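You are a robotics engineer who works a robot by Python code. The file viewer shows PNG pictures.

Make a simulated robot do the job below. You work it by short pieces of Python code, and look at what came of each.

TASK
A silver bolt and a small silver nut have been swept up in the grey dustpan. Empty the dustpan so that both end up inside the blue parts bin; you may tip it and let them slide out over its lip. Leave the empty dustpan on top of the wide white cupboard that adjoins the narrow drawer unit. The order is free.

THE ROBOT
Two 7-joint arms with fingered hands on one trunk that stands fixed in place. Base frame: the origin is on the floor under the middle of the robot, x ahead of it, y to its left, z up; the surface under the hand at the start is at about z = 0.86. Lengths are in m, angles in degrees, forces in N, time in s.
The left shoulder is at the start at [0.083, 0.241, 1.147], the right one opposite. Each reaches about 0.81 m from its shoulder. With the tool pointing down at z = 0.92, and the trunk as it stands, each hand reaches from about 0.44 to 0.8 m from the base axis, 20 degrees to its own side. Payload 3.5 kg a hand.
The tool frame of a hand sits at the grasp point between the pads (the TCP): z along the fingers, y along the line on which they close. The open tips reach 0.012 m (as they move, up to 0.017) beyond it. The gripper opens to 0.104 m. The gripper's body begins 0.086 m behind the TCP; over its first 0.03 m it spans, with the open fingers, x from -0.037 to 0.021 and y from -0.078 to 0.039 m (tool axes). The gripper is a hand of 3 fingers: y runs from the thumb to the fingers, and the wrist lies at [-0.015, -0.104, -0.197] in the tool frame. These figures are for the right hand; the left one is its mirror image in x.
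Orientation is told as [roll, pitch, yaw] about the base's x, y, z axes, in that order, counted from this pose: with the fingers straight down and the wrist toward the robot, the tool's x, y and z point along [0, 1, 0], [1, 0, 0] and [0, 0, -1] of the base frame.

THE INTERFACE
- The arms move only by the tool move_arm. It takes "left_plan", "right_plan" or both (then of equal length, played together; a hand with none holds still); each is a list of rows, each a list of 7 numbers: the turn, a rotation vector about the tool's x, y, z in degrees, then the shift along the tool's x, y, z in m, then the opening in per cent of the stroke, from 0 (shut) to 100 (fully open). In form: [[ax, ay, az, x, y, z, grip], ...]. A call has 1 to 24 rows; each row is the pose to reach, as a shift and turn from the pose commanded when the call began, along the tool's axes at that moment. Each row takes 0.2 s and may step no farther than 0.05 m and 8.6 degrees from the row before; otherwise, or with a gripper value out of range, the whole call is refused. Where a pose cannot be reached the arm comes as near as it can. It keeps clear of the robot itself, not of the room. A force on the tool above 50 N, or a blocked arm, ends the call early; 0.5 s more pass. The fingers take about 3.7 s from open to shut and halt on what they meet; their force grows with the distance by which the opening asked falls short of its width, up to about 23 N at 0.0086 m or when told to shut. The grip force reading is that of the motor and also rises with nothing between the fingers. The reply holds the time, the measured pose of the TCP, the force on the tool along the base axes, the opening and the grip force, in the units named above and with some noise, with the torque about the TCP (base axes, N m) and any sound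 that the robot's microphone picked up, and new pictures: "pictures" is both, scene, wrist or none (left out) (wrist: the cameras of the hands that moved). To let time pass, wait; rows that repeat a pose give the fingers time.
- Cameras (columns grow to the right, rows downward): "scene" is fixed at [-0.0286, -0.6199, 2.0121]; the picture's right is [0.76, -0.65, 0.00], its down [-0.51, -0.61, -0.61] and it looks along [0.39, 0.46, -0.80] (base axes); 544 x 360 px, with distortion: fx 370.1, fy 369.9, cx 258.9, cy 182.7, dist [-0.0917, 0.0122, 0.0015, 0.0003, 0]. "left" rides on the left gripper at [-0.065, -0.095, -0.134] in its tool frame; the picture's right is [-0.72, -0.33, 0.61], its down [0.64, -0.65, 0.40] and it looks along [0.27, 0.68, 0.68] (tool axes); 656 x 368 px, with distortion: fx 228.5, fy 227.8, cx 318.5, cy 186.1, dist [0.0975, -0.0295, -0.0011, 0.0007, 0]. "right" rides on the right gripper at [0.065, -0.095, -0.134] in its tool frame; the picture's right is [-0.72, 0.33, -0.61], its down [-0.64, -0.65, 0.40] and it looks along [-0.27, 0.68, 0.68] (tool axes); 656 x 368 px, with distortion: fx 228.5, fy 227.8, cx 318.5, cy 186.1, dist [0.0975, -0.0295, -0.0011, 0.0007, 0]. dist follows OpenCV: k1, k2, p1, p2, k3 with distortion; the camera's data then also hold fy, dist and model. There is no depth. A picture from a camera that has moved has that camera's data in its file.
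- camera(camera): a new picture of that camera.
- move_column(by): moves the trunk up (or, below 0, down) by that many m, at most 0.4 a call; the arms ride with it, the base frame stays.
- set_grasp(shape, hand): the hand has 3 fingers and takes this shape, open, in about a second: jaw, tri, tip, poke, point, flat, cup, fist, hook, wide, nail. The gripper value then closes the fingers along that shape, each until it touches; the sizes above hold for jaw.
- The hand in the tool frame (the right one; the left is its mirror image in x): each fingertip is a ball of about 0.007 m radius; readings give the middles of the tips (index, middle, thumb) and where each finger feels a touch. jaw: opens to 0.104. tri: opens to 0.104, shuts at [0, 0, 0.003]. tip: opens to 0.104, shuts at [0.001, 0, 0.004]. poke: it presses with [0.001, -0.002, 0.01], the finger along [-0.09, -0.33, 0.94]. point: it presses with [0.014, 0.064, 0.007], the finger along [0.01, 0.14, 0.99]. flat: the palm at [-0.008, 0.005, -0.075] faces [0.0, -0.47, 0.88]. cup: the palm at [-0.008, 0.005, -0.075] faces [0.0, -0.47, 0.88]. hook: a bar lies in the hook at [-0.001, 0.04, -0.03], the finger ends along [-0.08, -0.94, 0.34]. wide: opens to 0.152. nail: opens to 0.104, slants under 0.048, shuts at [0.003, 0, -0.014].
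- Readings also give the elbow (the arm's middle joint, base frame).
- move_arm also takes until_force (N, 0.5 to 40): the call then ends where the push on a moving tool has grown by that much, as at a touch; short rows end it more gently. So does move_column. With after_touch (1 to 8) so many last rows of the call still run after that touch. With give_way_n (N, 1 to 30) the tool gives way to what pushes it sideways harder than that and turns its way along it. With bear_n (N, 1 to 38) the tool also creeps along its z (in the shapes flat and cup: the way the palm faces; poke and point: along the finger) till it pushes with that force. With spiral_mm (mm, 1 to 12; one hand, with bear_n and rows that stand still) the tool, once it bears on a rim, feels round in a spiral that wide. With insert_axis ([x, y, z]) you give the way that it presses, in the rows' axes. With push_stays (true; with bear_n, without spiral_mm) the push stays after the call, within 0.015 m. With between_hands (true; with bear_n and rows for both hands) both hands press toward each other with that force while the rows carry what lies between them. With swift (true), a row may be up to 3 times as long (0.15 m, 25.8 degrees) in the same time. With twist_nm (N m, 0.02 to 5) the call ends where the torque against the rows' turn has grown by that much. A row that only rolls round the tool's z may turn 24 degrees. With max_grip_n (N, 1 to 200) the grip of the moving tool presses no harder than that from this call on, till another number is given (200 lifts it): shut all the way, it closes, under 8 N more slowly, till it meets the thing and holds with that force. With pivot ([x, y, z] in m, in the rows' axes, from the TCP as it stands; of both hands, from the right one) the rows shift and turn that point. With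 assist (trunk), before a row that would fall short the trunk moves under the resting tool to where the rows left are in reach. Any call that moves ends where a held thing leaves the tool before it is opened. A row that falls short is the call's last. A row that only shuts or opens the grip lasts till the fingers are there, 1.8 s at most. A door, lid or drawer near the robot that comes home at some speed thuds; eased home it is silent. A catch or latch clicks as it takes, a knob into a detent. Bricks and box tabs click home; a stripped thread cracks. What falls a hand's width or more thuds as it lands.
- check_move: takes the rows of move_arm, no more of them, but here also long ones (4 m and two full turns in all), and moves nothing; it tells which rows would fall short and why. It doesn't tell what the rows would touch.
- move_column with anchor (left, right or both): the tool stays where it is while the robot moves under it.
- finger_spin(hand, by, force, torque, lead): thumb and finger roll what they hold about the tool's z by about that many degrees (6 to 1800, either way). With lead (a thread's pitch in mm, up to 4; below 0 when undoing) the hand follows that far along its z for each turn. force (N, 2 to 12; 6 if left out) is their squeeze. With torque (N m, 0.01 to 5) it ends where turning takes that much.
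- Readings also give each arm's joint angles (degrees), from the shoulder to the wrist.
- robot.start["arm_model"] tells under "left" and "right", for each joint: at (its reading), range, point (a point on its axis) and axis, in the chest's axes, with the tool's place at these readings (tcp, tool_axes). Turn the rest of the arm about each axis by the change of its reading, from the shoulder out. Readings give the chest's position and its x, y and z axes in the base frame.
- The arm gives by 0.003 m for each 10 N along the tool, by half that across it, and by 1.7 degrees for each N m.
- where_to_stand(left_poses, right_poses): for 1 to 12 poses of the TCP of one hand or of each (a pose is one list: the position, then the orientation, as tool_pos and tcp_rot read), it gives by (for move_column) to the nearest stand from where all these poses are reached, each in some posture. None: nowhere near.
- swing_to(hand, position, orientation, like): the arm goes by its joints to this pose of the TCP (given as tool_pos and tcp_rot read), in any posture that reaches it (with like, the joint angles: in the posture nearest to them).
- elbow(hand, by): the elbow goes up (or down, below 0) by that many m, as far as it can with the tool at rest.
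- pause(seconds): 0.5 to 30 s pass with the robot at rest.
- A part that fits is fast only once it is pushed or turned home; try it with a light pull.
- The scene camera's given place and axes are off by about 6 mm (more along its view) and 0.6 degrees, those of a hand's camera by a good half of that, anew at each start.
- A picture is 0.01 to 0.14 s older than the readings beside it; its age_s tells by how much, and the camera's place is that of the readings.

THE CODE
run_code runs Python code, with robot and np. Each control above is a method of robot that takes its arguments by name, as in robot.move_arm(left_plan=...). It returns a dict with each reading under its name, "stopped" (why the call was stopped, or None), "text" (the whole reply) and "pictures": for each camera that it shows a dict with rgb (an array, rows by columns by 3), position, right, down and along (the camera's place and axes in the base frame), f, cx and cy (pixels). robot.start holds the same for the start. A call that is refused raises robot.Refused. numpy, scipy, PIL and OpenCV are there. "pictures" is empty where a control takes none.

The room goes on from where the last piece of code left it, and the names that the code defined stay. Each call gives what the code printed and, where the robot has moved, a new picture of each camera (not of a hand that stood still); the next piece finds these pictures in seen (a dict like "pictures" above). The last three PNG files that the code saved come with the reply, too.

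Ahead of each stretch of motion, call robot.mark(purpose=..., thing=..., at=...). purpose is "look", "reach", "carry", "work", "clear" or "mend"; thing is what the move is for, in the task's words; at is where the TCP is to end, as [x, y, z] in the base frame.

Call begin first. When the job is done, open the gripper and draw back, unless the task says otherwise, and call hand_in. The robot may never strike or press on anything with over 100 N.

Request:
begin()

```text
The code runs in /workdir/runs/start0.
time: 0.0
left_tool_pos: [0.4624, -0.0044, 1.1809]
left_tcp_rot: [0.0, 0.0, 0.0]
left_force: [-0.2, 0.2, -0.2]
left_torque: [-0.03, -0.04, -0.01]
left_gripper_width: 0.1034
left_grip_force: 0.1
left_shape: jaw
left_fingertips: [[-0.0062, 0.0578, 0.0031], [0.0111, 0.0591, 0.004], [-0.0007, -0.0591, 0.002]]
left_joint angles: [117.1, 8.3, -62.9, 97.6, 71.7, -115.2, 80.3]
left_elbow: [0.3659, 0.2603, 1.2485]
right_tool_pos: [0.3889, -0.3362, 1.2867]
right_tcp_rot: [0.0, 0.1, 0.1]
right_force: [0.8, 0.4, -0.3]
right_torque: [0.03, 0.0, 0.01]
right_gripper_width: 0.1037
right_grip_force: 0.1
right_shape: jaw
right_fingertips: [[0.0066, 0.0578, 0.0035], [-0.0111, 0.0588, 0.0041], [0.0002, -0.0596, 0.0019]]
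right_joint angles: [142.6, 63.2, -68.4, 102.6, 98.9, -115.2, 41.7]
right_elbow: [0.1924, -0.4987, 1.2606]
trunk travel left (down, up): [-0.245, 0.509]
chest position: [0.0635, -0.0003, 1.1505]
chest axes: [[0.9844, 0.0, -0.1759], [0.0, 1.0, 0.0], [0.1759, 0.0, 0.9844]]
at 0 s; pictures: scene, right, left
```

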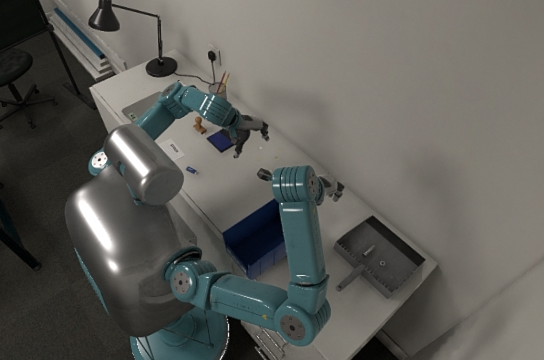

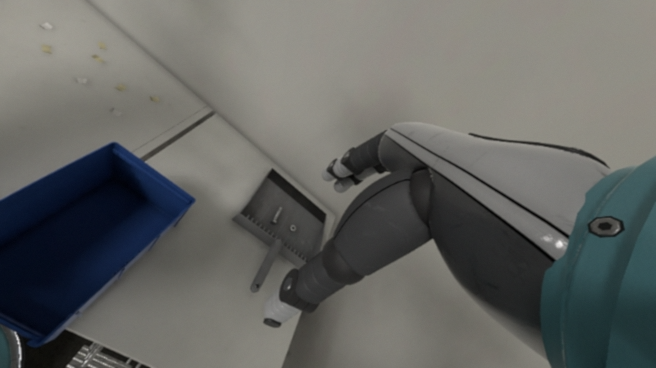

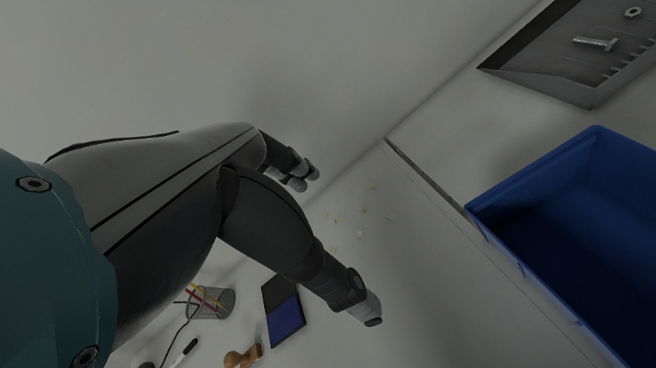

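```python
from PIL import Image
import cv2, json
S=robot.start
print({k:(v if k not in('pictures','text') else '') for k,v in S.items()})
for n,p in S['pictures'].items():
    print(n,{k:v for k,v in p.items() if k!='rgb'})
    im=Image.fromarray(p['rgb']); im.resize((im.width*3,im.height*3),Image.BICUBIC).save(f's0_{n}.png')
```

```text
{'stopped': None, 'text': '', 'time': 0.0, 'left_tool_pos': [0.4624, -0.0044, 1.1809], 'left_tcp_rot': [0.0, 0.0, 0.0], 'left_force': [-0.2, 0.2, -0.2], 'left_torque': [-0.03, -0.04, -0.01], 'left_gripper_width': 0.1034, 'left_grip_force': 0.1, 'left_shape': 'jaw', 'left_fingertips': [[-0.0062, 0.0578, 0.0031], [0.0111, 0.0591, 0.004], [-0.0007, -0.0591, 0.002]], 'left_joint angles': [117.1, 8.3, -62.9, 97.6, 71.7, -115.2, 80.3], 'left_elbow': [0.3659, 0.2603, 1.2485], 'right_tool_pos': [0.3889, -0.3362, 1.2867], 'right_tcp_rot': [0.0, 0.1, 0.1], 'right_force': [0.8, 0.4, -0.3], 'right_torque': [0.03, 0.0, 0.01], 'right_gripper_width': 0.1037, 'right_grip_force': 0.1, 'right_shape': 'jaw', 'right_fingertips': [[0.0066, 0.0578, 0.0035], [-0.0111, 0.0588, 0.0041], [0.0002, -0.0596, 0.0019]], 'right_joint angles': [142.6, 63.2, -68.4, 102.6, 98.9, -115.2, 41.7], 'right_elbow': [0.1924, -0.4987, 1.2606], 'trunk travel left (down, up)': [-0.245, 0.509], 'chest position': [0.0635, -0.0003, 1.1505], 'chest axes': [[0.9844, 0.0, -0.1759], [0.0, 1.0, 0.0], [0.1759, 0.0, 0.9844]], 'pictures': '', 'arm_model': {'left': {'at': [117.15, 8.34, -62.89, 97.55, 71.67, -115.17, 80.31], 'range': [[-66.0, 170.0], [-23.0, 147.0], [-147.0, 147.0], [2.0, 144.0], [-164.0, 164.0], [-115.0, 115.0], [-172.0, 172.0]], 'point': [[0.02, 0.1735, 0.0], [0.02, 0.2405, 0.0], [0.0997, 0.2536, 0.0409], [0.2829, 0.2589, 0.1495], [0.2891, 0.1803, 0.1998], [0.2497, 0.0114, 0.2758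], [0.29, 0.0114, 0.2383]], 'axis': [[0.0, -1.0, 0.0], [-0.4563, 0.0, 0.8898], [-0.8804, -0.145, -0.4515], [0.465, -0.4509, -0.7619], [0.208, 0.8921, -0.401], [-0.6706, -0.1683, -0.7224], [-0.7329, 0.0, 0.6803]], 'slides': [False, False, False, False, False, False, False], 'tcp': [0.3872, -0.0037, 0.1], 'tool_axes': [[0.0, 1.0, 0.0], [0.9844, 0.0, 0.1759], [0.1759, 0.0, -0.9844]]}, 'right': {'at': [142.57, 63.21, -68.39, 102.57, 98.86, -115.17, 41.75], 'range': [[-66.0, 170.0], [-23.0, 147.0], [-147.0, 147.0], [2.0, 144.0], [-164.0, 164.0], [-115.0, 115.0], [-172.0, 172.0]], 'point': [[0.02, -0.1735, 0.0], [0.02, -0.2405, 0.0], [0.0448, -0.3213, 0.0324], [0.1087, -0.4977, 0.1333], [0.1309, -0.4664, 0.2187], [0.1587, -0.3522, 0.3671], [0.199, -0.3521, 0.3296]], 'axis': [[0.0, -1.0, 0.0], [0.7941, 0.0, -0.6078], [0.274, -0.8927, 0.3579], [-0.9381, -0.166, 0.3041], [0.1473, 0.6033, 0.7838], [0.4543, -0.7452, 0.4882], [0.7326, 0.0006, -0.6807]], 'slides': [False, False, False, False, False, False, False], 'tcp': [0.2961, -0.337, 0.1912], 'tool_axes': [[-0.0013, 1.0, -0.0006], [0.9845, 0.0014, 0.1754], [0.1754, -0.0003, -0.9845]]}}}
scene {'position': array([-0.0286, -0.6199,  2.0121]), 'right': array([ 0.7621, -0.6474,  0.    ]), 'down': array([-0.5148, -0.6059, -0.6065]), 'along': array([ 0.3927,  0.4622, -0.7951]), 'f': 370.1, 'cx': 258.9, 'cy': 182.7, 'fy': 369.9, 'dist': array([-0.0917,  0.0122,  0.0015,  0.0003,  0.    ]), 'model': 'radial', 'age_s': 0.021}
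right {'position': array([ 0.2915, -0.2714,  1.4215]), 'right': array([ 0.3281, -0.7184,  0.6135]), 'down': array([-0.6521, -0.6421, -0.4031]), 'along': array([ 0.6835, -0.2677, -0.6791]), 'f': 228.5, 'cx': 318.5, 'cy': 186.1, 'fy': 227.8, 'dist': array([ 0.0975, -0.0295, -0.0011,  0.0007,  0.    ]), 'model': 'radial', 'age_s': 0.032}
left {'position': array([ 0.3681, -0.0686,  1.3148]), 'right': array([-0.3258, -0.7173, -0.6158]), 'down': array([-0.652 ,  0.6422, -0.4031]), 'along': array([ 0.6846,  0.2702, -0.677 ]), 'f': 228.5, 'cx': 318.5, 'cy': 186.1, 'fy': 227.8, 'dist': array([ 0.0975, -0.0295, -0.0011,  0.0007,  0.    ]), 'model': 'radial', 'age_s': 0.034}
at 0 s; pictures: s0_scene.png, s0_right.png, s0_left.png
```

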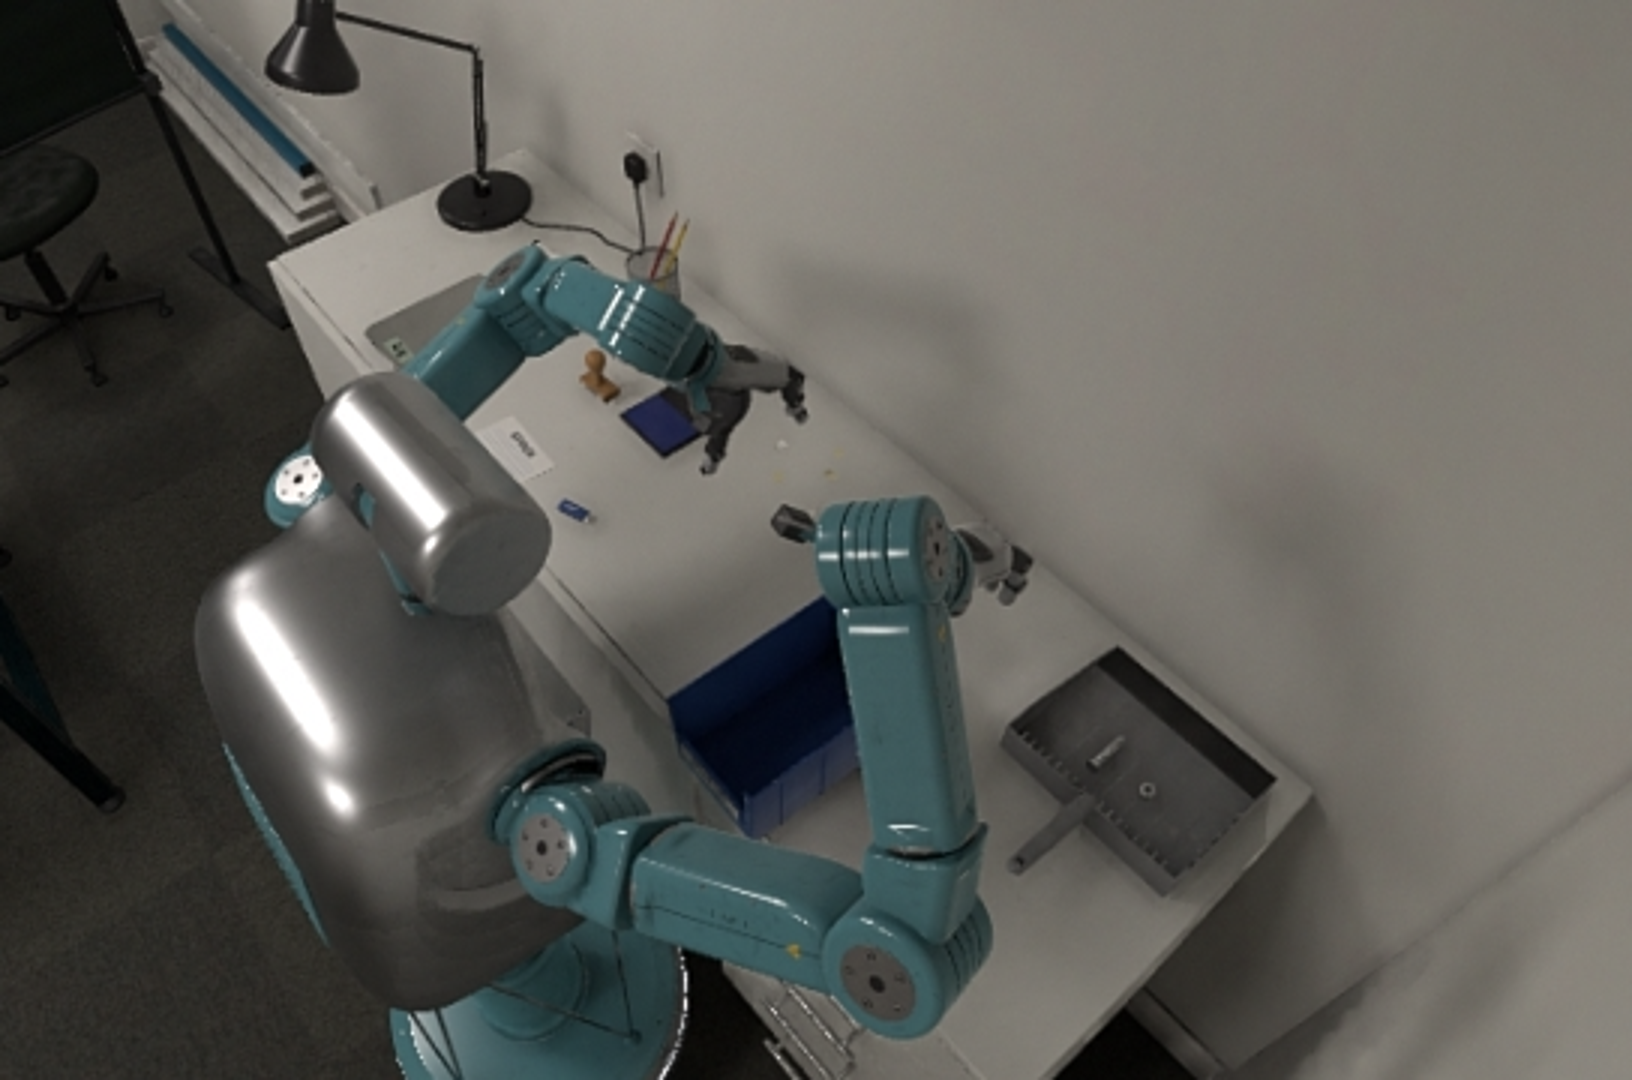

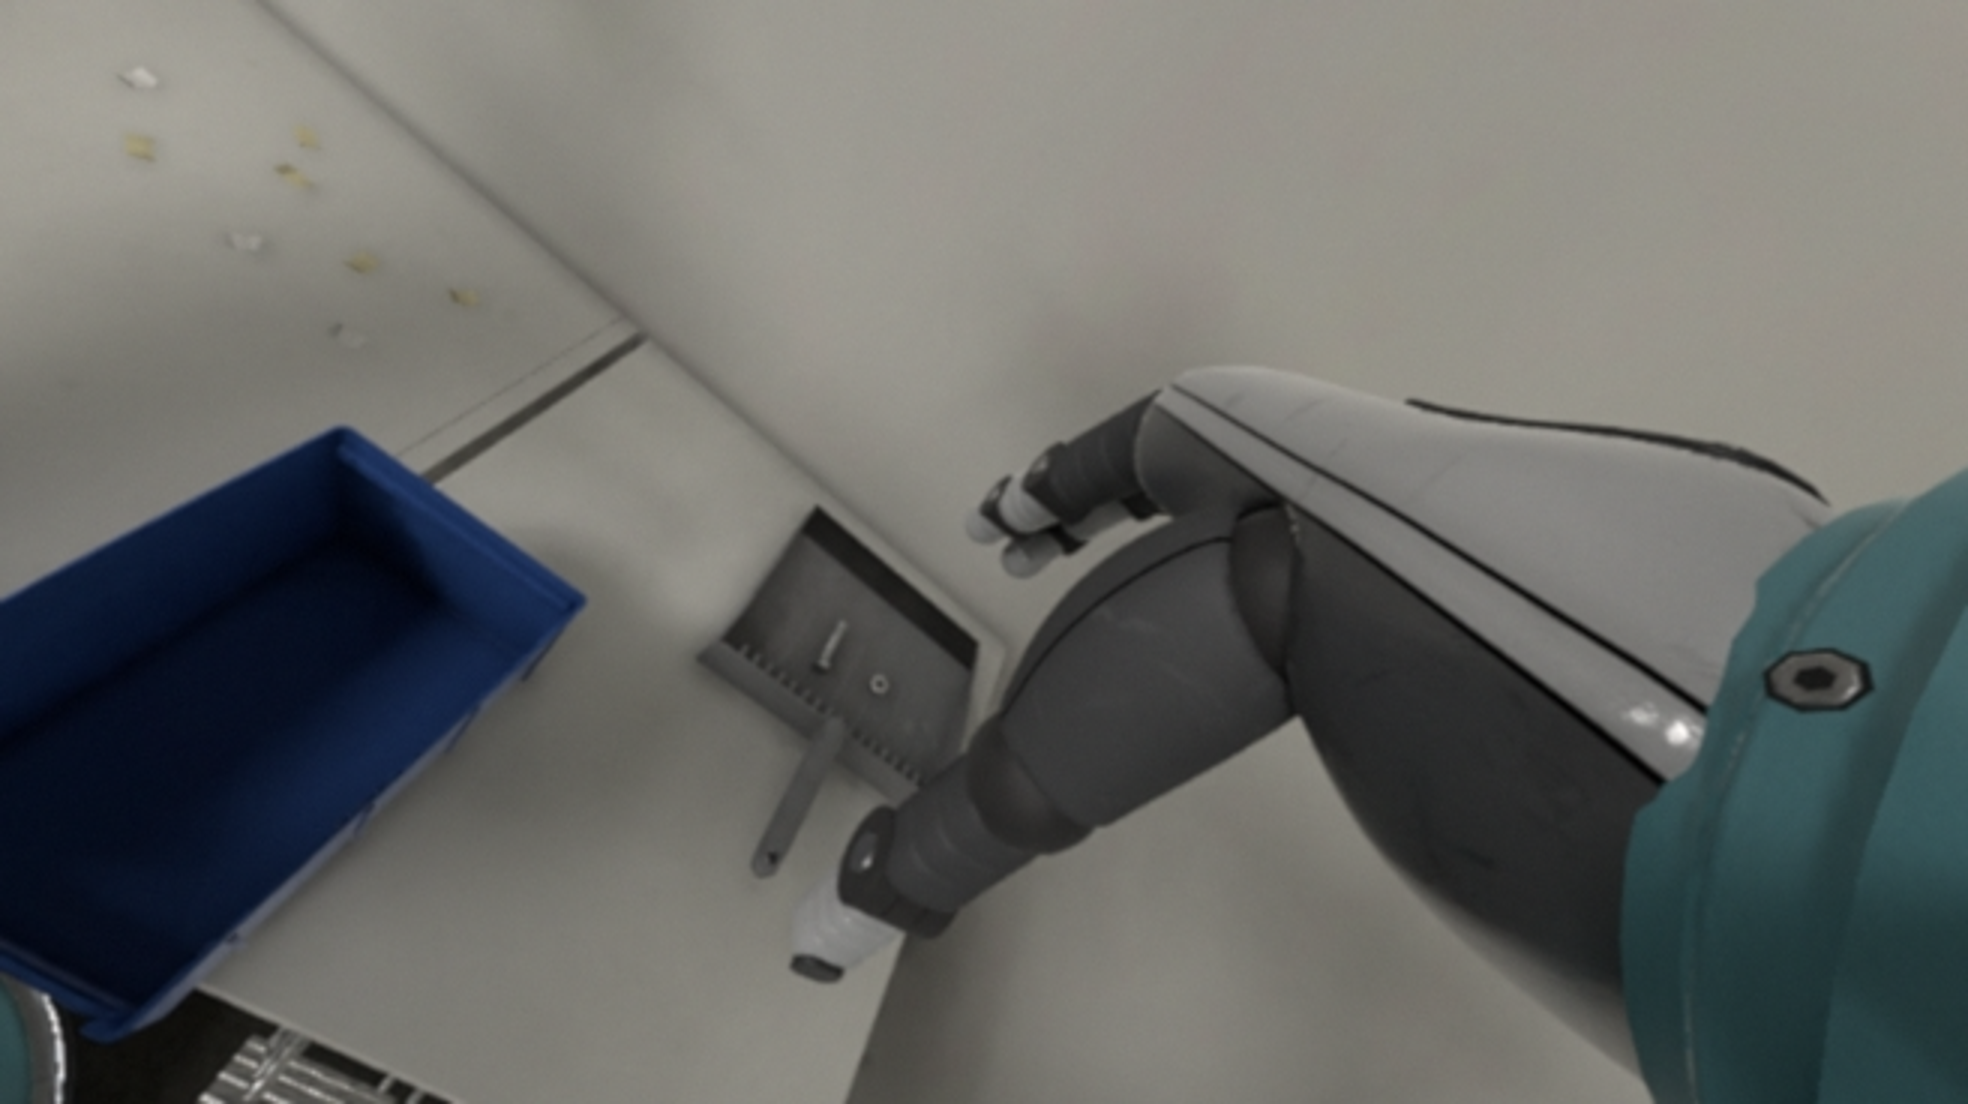

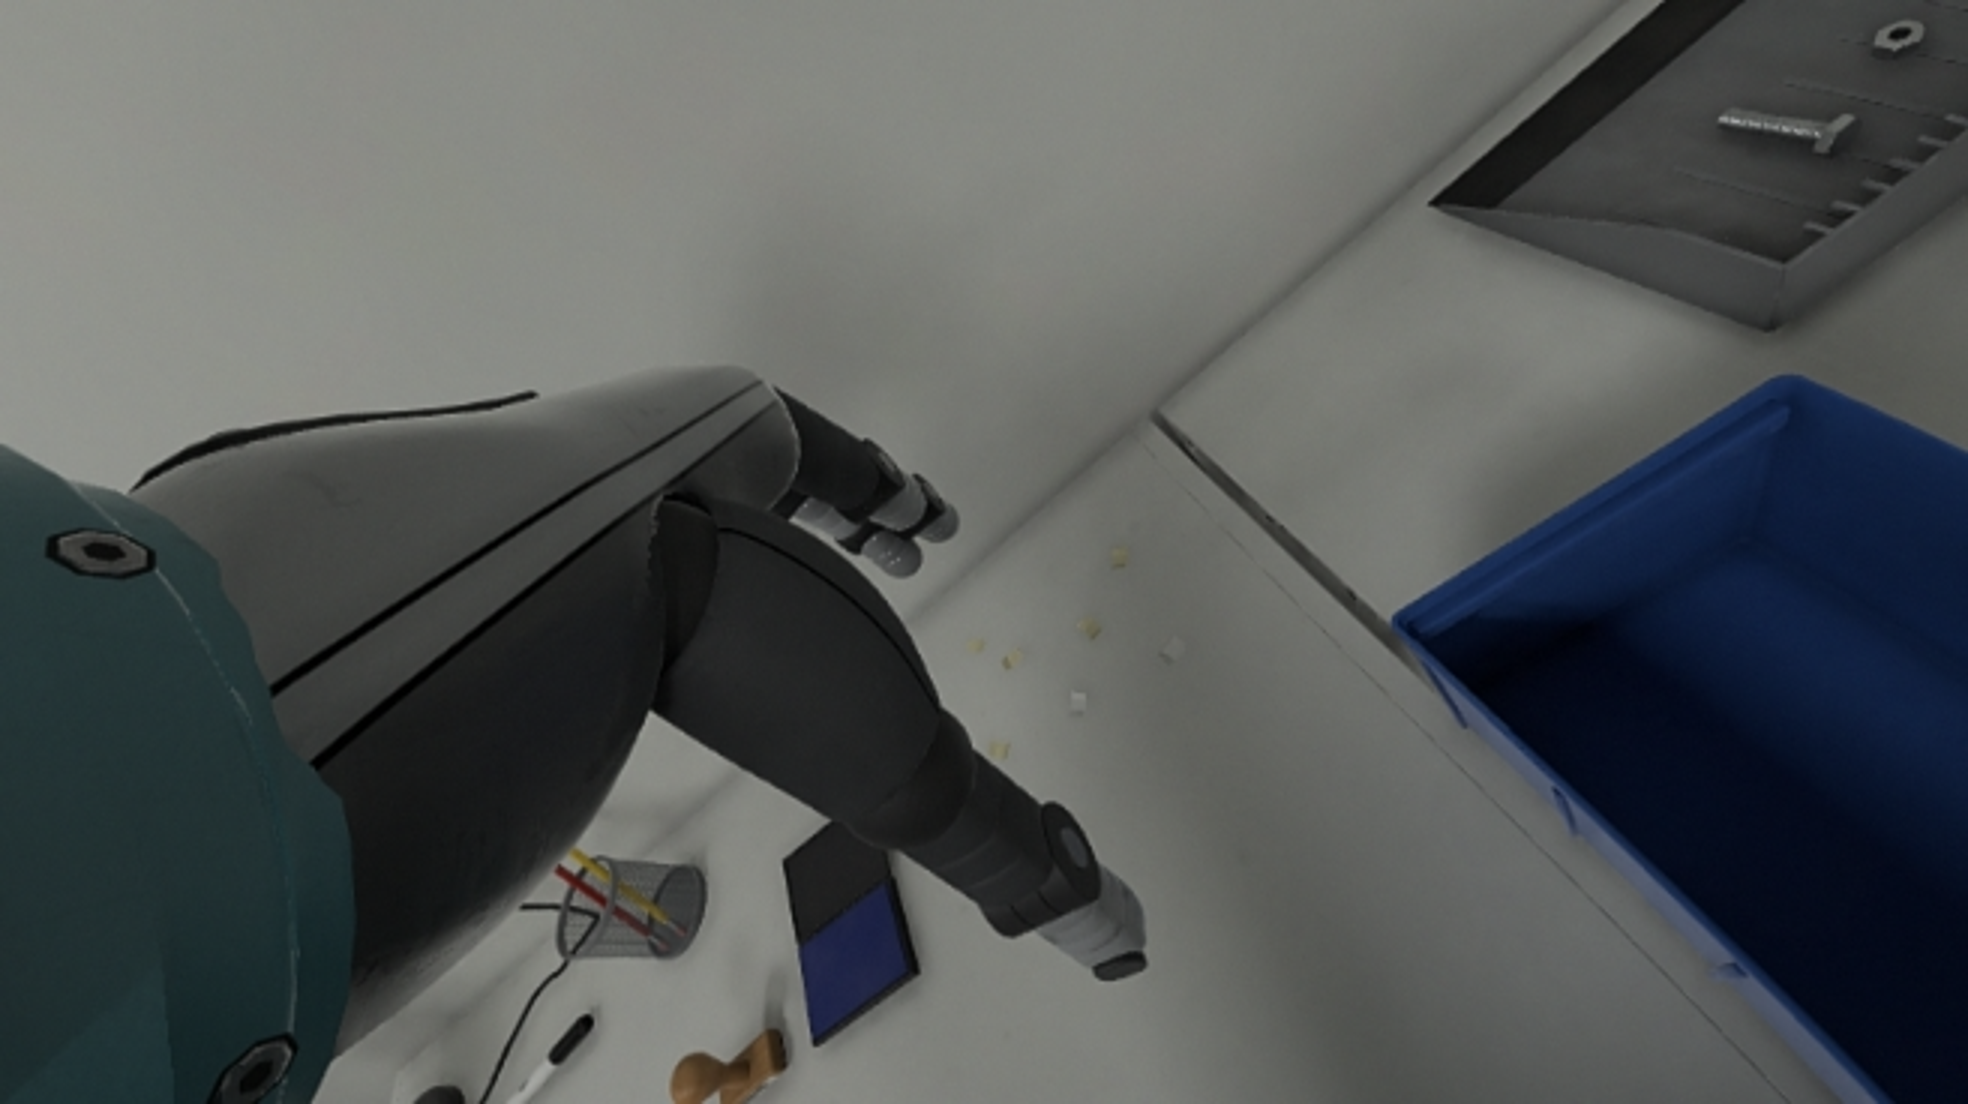

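```python
from scipy.spatial.transform import Rotation as Rot
from PIL import ImageDraw
def K(p): return np.array([[p['f'],0,p['cx']],[0,p.get('fy',p['f']),p['cy']],[0,0,1.]])
def RC(p): return np.array([p['right'],p['down'],p['along']]).T
def ray(p,uv):
    x=cv2.undistortPointsIter(np.array([[uv]],float),K(p),np.array(p['dist'],float),None,None,(3,100,1e-9))[0,0]
    d=RC(p)@np.array([x[0],x[1],1.]); return np.array(p['position']),d/np.linalg.norm(d)
def onz(p,uv,z):
    o,d=ray(p,uv); return o+d*(z-o[2])/d[2]
def proj(p,X):
    X=np.atleast_2d(np.array(X,float)); c=(X-p['position'])@RC(p)
    uv,_=cv2.projectPoints(c,np.zeros(3),np.zeros(3),K(p),np.array(p['dist'],float)); return uv[:,0]
def tri(*obs):
    A=np.zeros((3,3));b=np.zeros(3)
    for p,uv in obs:
        o,d=ray(p,uv);M=np.eye(3)-np.outer(d,d);A+=M;b+=M@o
    X=np.linalg.solve(A,b)
    return X.round(4),[np.round(proj(p,X)[0]-uv,1).tolist() for p,uv in obs]
def crop(p,box,name,s=8,gain=1.0,pts=None,gamma=1.0,step=10):
    x0,y0,x1,y1=box
    a=(np.clip((p['rgb'][y0:y1,x0:x1].astype(float)/255)**gamma*gain,0,1)*255).astype('uint8')
    im=Image.fromarray(a).resize(((x1-x0)*s,(y1-y0)*s),Image.BICUBIC)
    d=ImageDraw.Draw(im)
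    for x in range((x0//step+1)*step,x1,step):
        X=(x-x0+.5)*s; d.line([X,0,X,8],fill='yellow'); d.text((X+2,8),str(x),fill='yellow')
        for y in range((y0//step+1)*step,y1,step):
            Y=(y-y0+.5)*s; d.ellipse([X-1,Y-1,X+1,Y+1],fill='yellow')
    for y in range((y0//step+1)*step,y1,step):
        Y=(y-y0+.5)*s; d.line([0,Y,8,Y],fill='yellow'); d.text((10,Y-5),str(y),fill='yellow')
    if pts is not None:
        for u,v in pts:
            X=(u-x0+.5)*s;Y=(v-y0+.5)*s; d.ellipse([X-3,Y-3,X+3,Y+3],outline='red')
    im.save(name)
P0=S['pictures']
def avgpic(n,k=6):
    ps=[robot.camera(camera=n)['pictures'][n] for i in range(k)]
    p=dict(ps[-1]); p['rgb']=np.mean([q['rgb'].astype(float) for q in ps],0); return p
A0={n:avgpic(n) for n in ['scene','right','left']}
crop(A0['scene'],(320,200,450,310),'a.png',10,1.3)
crop(A0['right'],(220,155,345,305),'b.png',8,1.3)
crop(A0['left'],(460,0,656,130),'c.png',7,1.5)
```

```text
at 0 s; pictures: a.png, b.png, c.png
```

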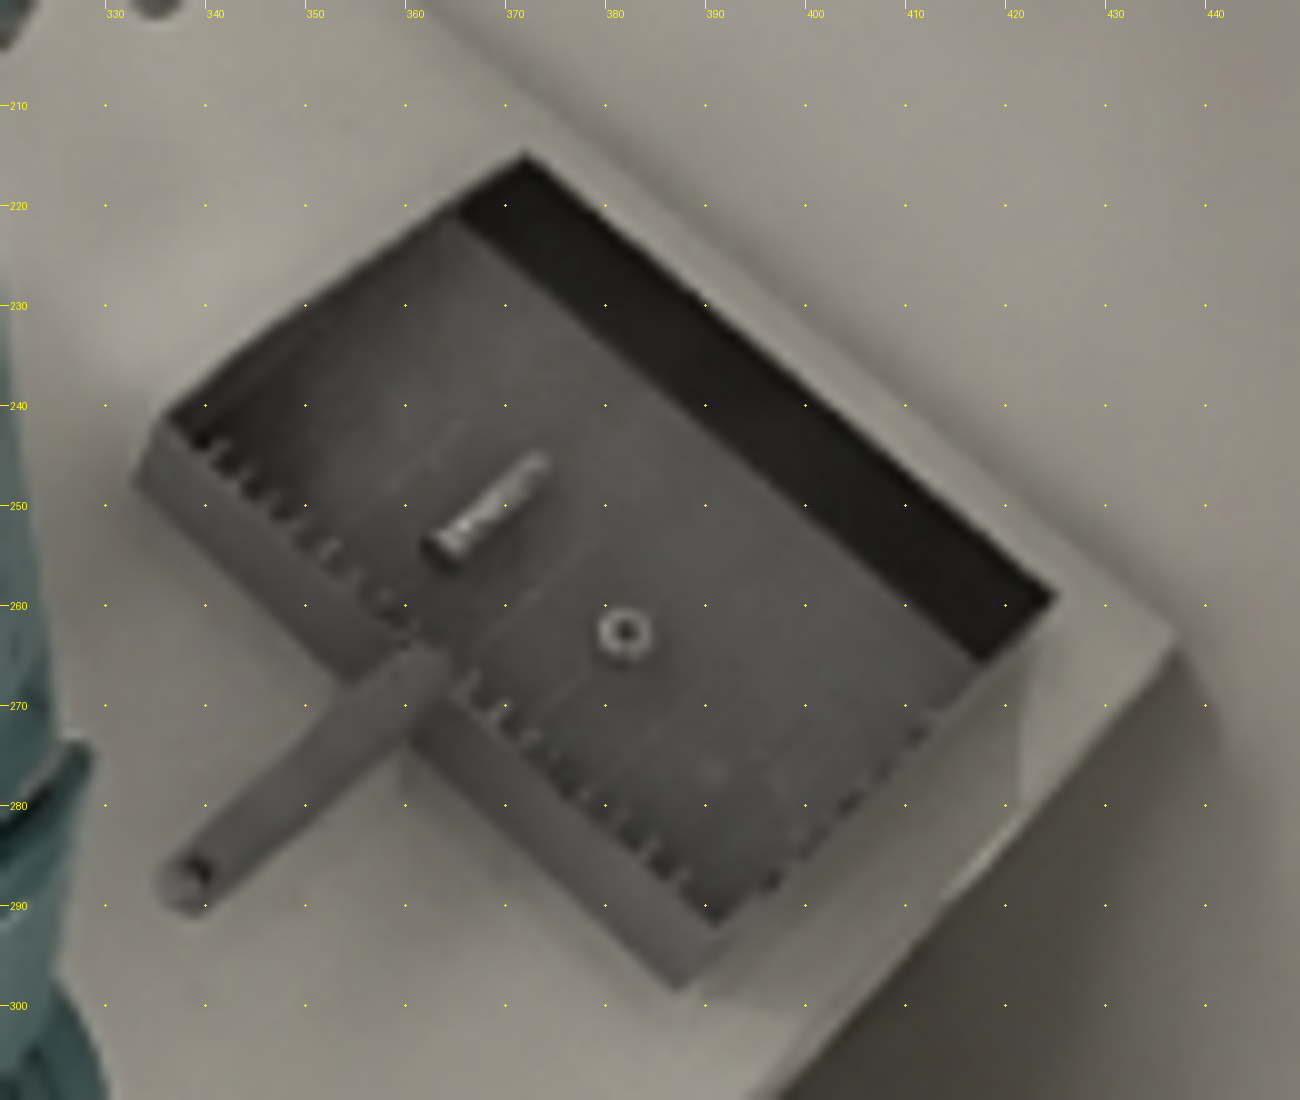

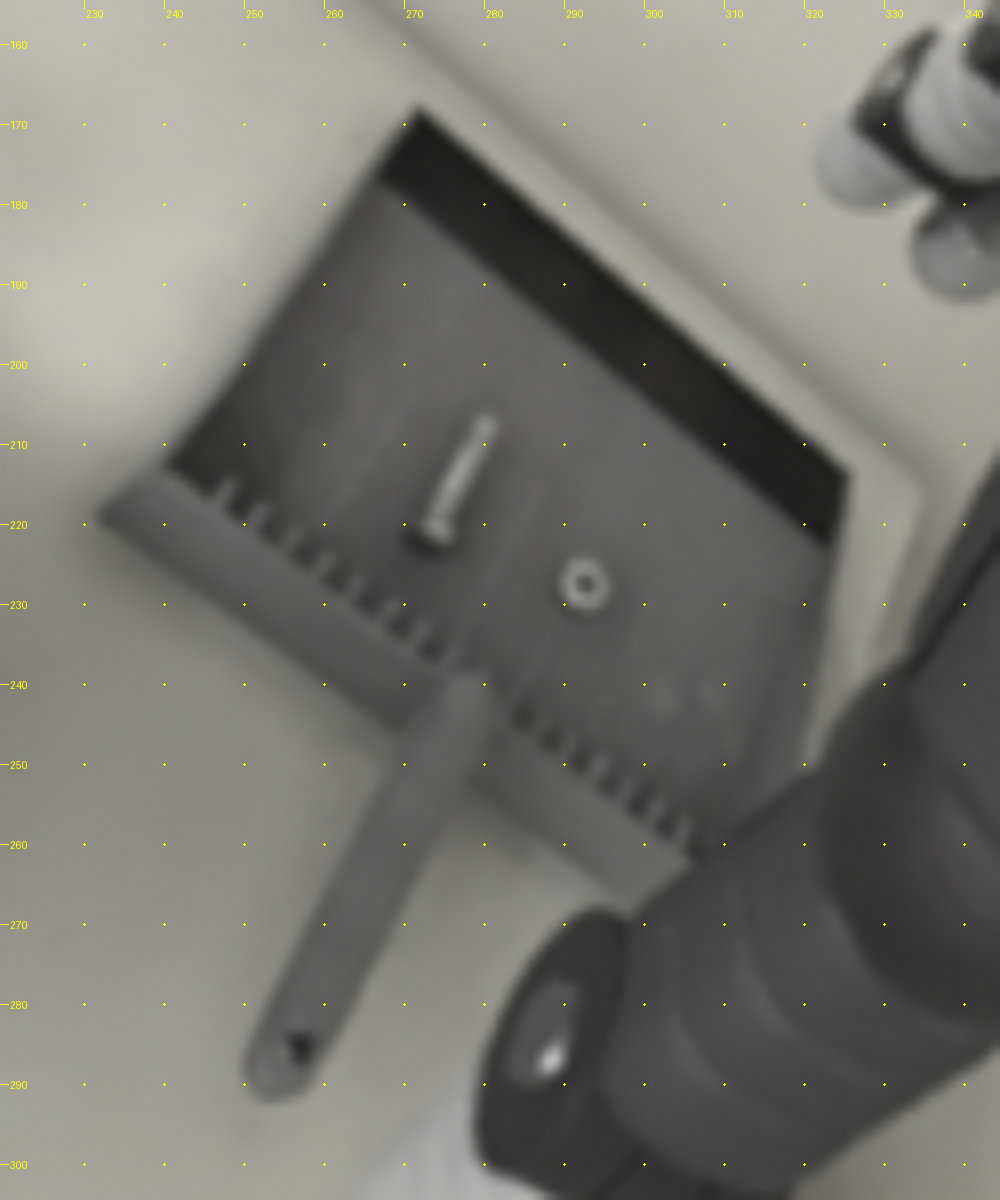

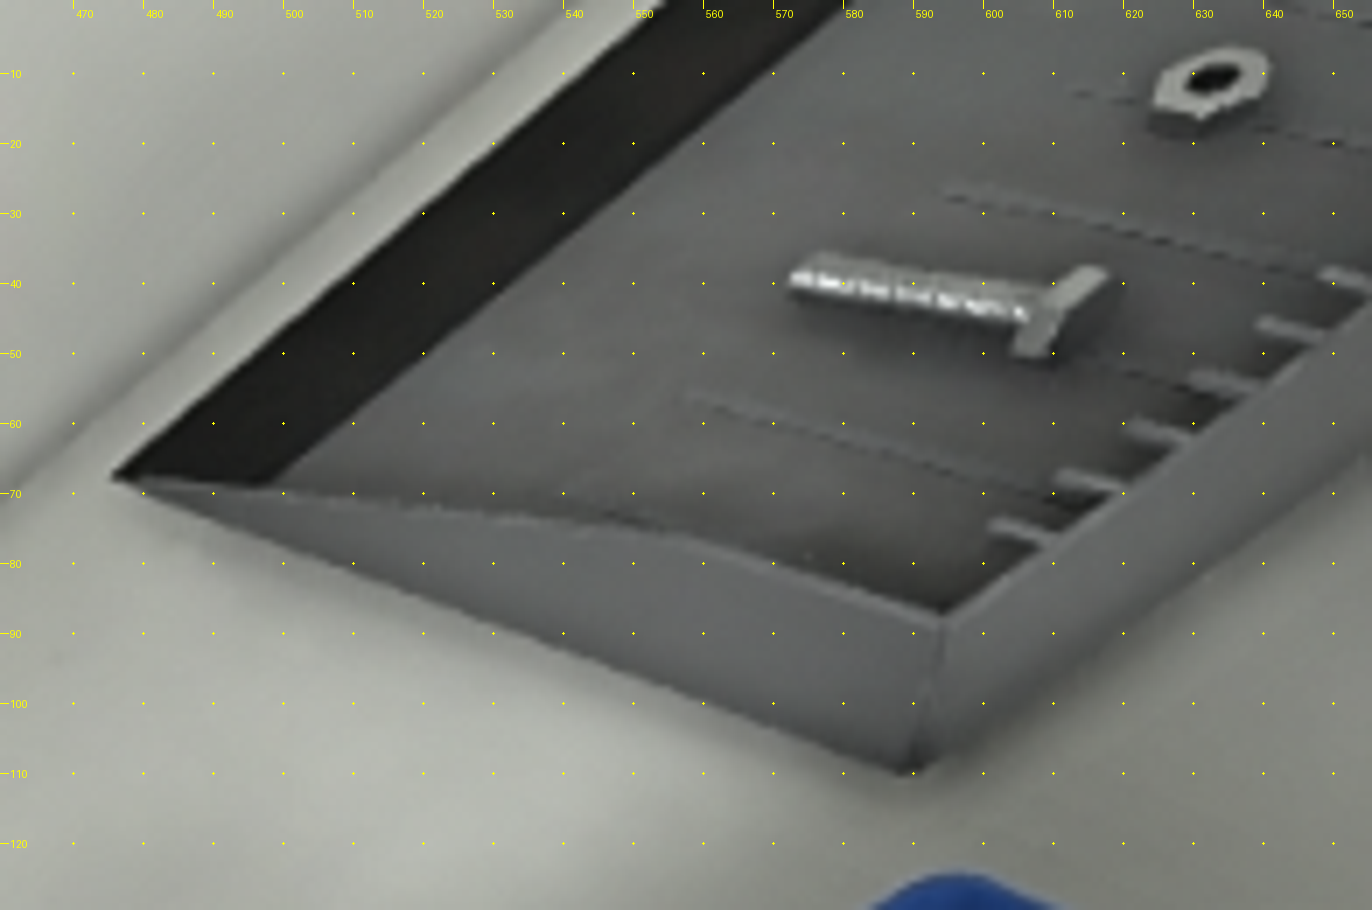

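```python
s,r,l=A0['scene'],A0['right'],A0['left']
obs={
'lipL':[(s,(372,214.5)),(r,(271.7,167.5)),(l,(475.3,67.6))],
'lipR':[(s,(425.3,259)),(r,(326,213.5))],
'backTopL':[(s,(335.5,241.3)),(r,(239.5,212.8)),(l,(594.3,88.3))],
'backBotL':[(s,(332.7,247.8)),(r,(231.2,219)),(l,(589.5,110.3))],
'nut':[(s,(382,262.6)),(r,(292.6,227.4)),(l,(632.8,10.7))],
'bolttip':[(s,(373.8,245.3)),(r,(280.5,207)),(l,(573,39))],
'hole':[(s,(339.2,286.5)),(r,(256.6,285.6))],
'hend':[(s,(336.3,289.8)),(r,(252.5,291.5))],
'hroot':[(s,(362.7,264.8)),(r,(278.6,239))],
'unitBackR':[(s,(437.3,263.3)),(r,(335.5,215))],
}
for k,v in obs.items(): print(k,tri(*v))
crop(s,(205,180,315,290),'a.png',10,1.6,gamma=.8)
crop(r,(0,95,225,368),'b.png',5,1.3,gamma=.8)
crop(l,(370,110,656,368),'c.png',5,1.3,gamma=.8)
```

```text
lipL (array([ 0.7703, -0.3283,  0.864 ]), [[0.1, -2.5], [1.0, 2.4], [0.3, 2.0]])
lipR (array([ 0.7823, -0.5707,  0.8463]), [[1.0, -2.0], [-0.9, 2.0]])
backTopL (array([ 0.5602, -0.3297,  0.9076]), [[0.6, -2.1], [0.9, 2.4], [-0.1, 3.2]])
backBotL (array([ 0.559 , -0.3285,  0.8603]), [[0.6, -2.0], [1.1, 2.3], [-0.2, 3.3]])
nut (array([ 0.6406, -0.4792,  0.8715]), [[0.8, -2.4], [0.6, 2.4], [-0.2, 3.3]])
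bolttip (array([ 0.671 , -0.4174,  0.8697]), [[0.4, -2.3], [0.9, 2.4], [-0.5, 2.9]])
hole (array([ 0.4501, -0.4501,  0.9028]), [[1.0, -0.6], [-1.4, 1.4]])
hend (array([ 0.4381, -0.4505,  0.8959]), [[1.0, -0.6], [-1.5, 1.4]])
hroot (array([ 0.5733, -0.4471,  0.8891]), [[1.2, -1.4], [-1.4, 1.9]])
unitBackR (array([ 0.8026, -0.6082,  0.8476]), [[1.2, -2.6], [-1.1, 2.6]])
at 0 s; pictures: a.png, b.png, c.png
```

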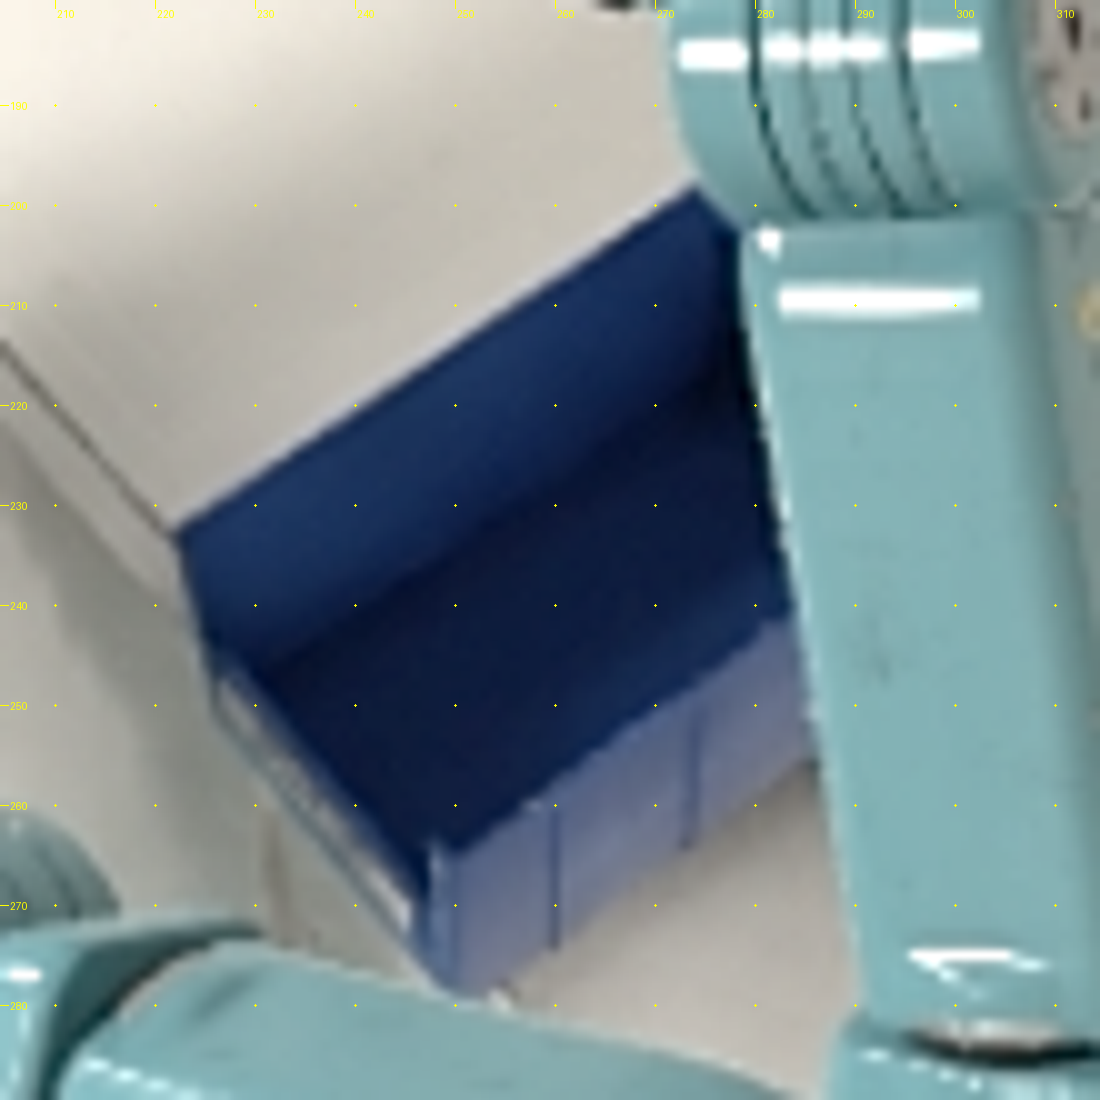

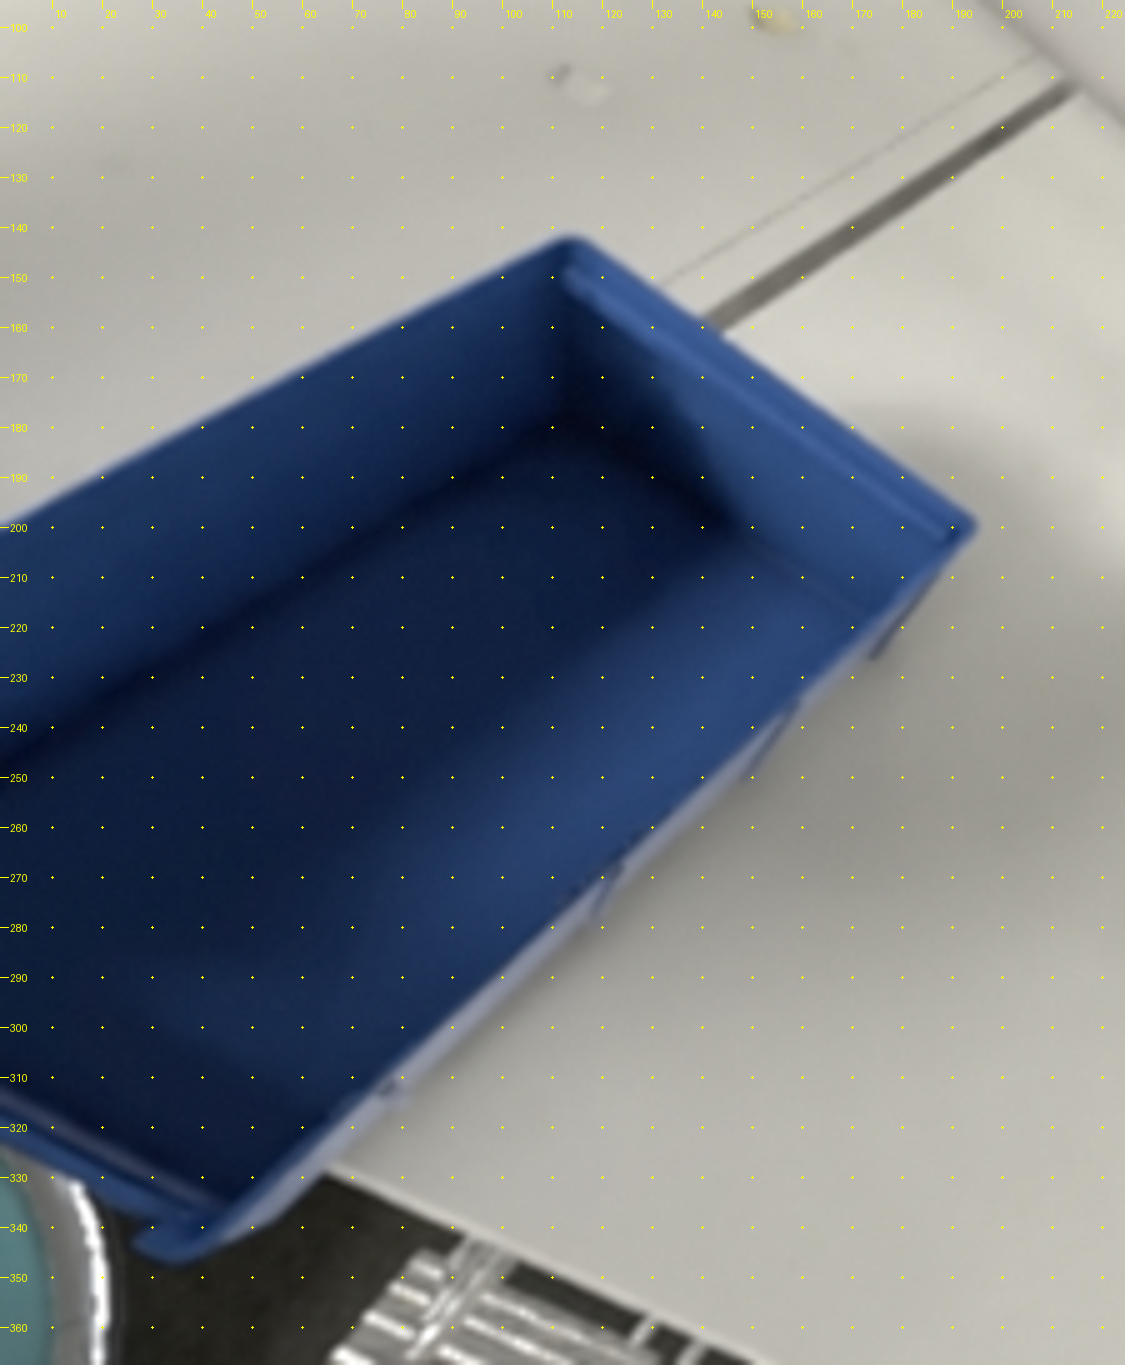

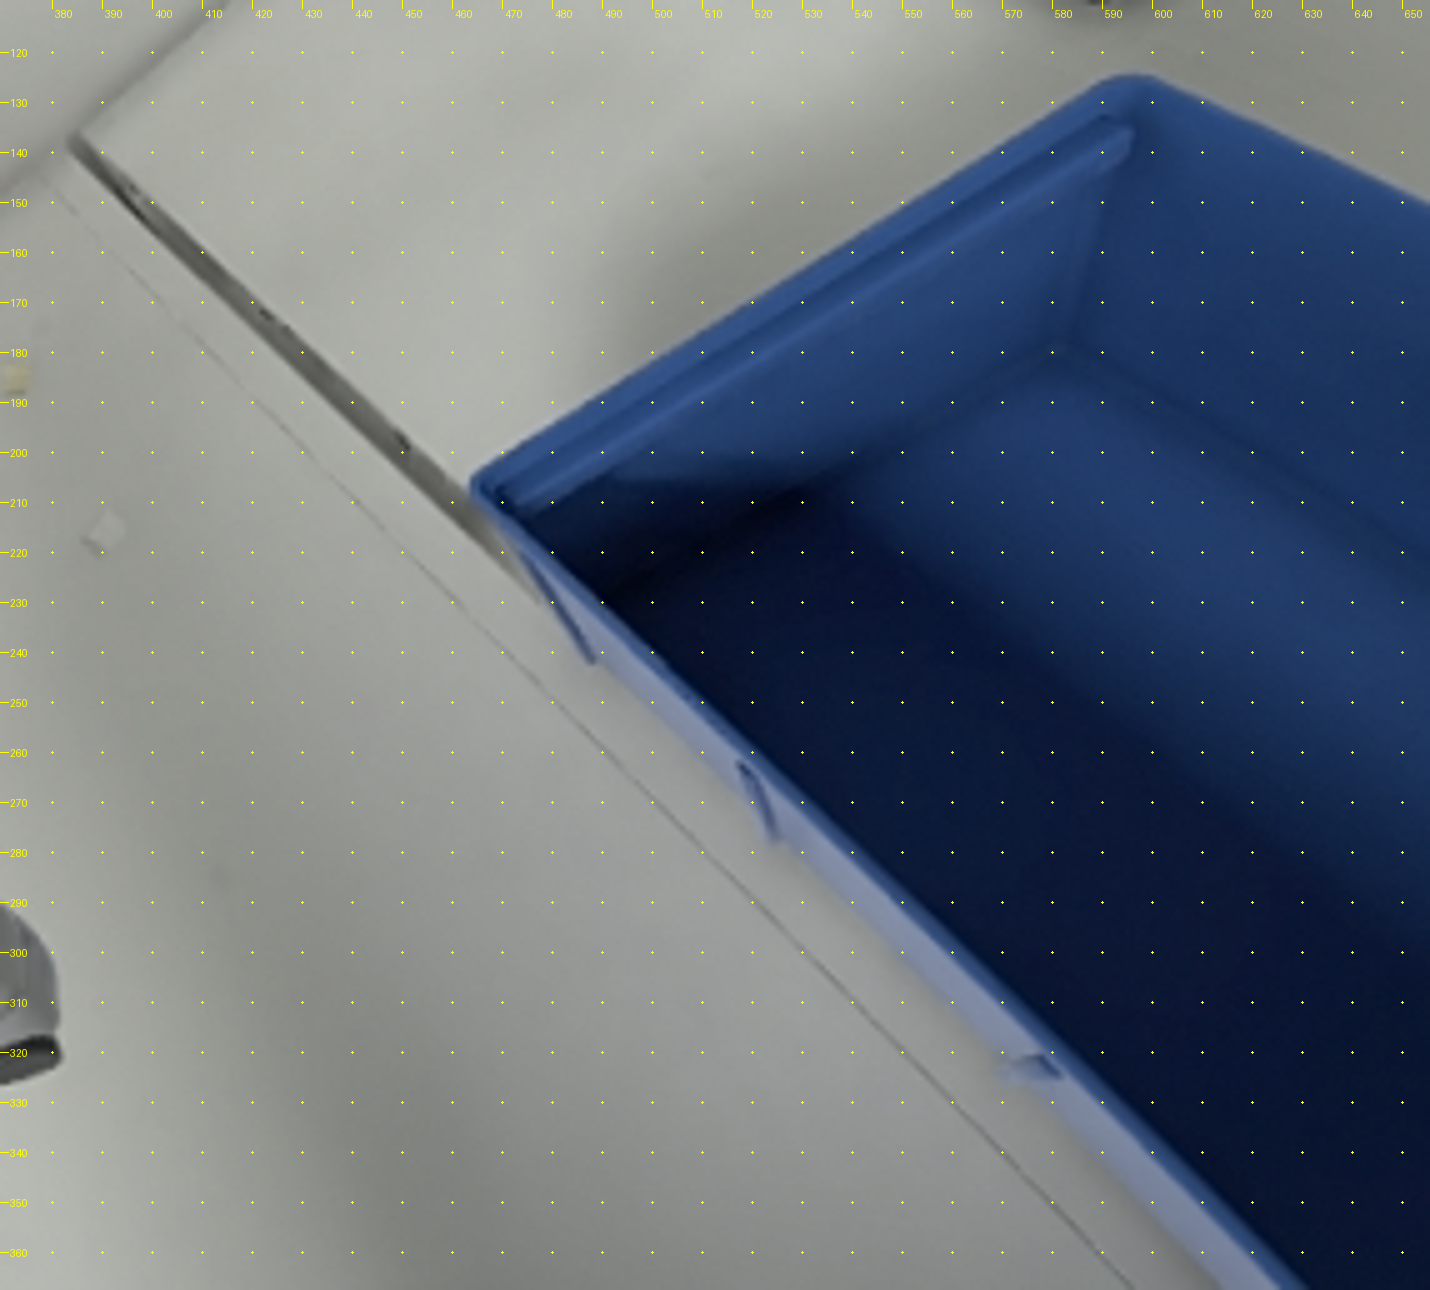

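```python
crop(s,(170,100,300,190),'a.png',10,1.3)
crop(s,(305,165,355,215),'b.png',16,1.3)
crop(r,(20,0,230,130),'c.png',6,1.3)
R0=np.array([[0,1,0],[1,0,0],[0,0,-1.]]).T
def Rtool(rpy): return Rot.from_euler('xyz',rpy,degrees=True).as_matrix()@R0
def rpy_of(R): return Rot.from_matrix(R@R0.T).as_euler('xyz',degrees=True)
for h in ['left','right']:
    R=Rtool(S[h+'_tcp_rot']);T=np.array(S[h+'_tool_pos'])
    X=T+np.array(S[h+'_fingertips'])@R.T
    print(h,X,proj(s,X),proj(A0[h],X))
```

```text
left [[ 0.5202 -0.0106  1.1778]
 [ 0.5215  0.0067  1.1769]
 [ 0.4033 -0.0051  1.1789]] [[266.47158079 136.3551889 ]
 [263.18696205 133.3836608 ]
 [236.09430517 153.07879517]] [[311.19591653 178.92046351]
 [298.56493938 190.19190207]
 [365.59289181 313.68714087]]
right [[ 0.4466822  -0.32949914  1.28309913]
 [ 0.44771204 -0.34719737  1.28249738]
 [ 0.32929652 -0.33610403  1.28490402]] [[330.26786868 191.52780807]
 [335.86320736 195.95400778]
 [297.60809964 219.58173389]] [[326.71152841 177.53848169]
 [339.59870498 189.01735479]
 [275.55938695 309.79892273]]
at 0 s; pictures: a.png, b.png, c.png
```

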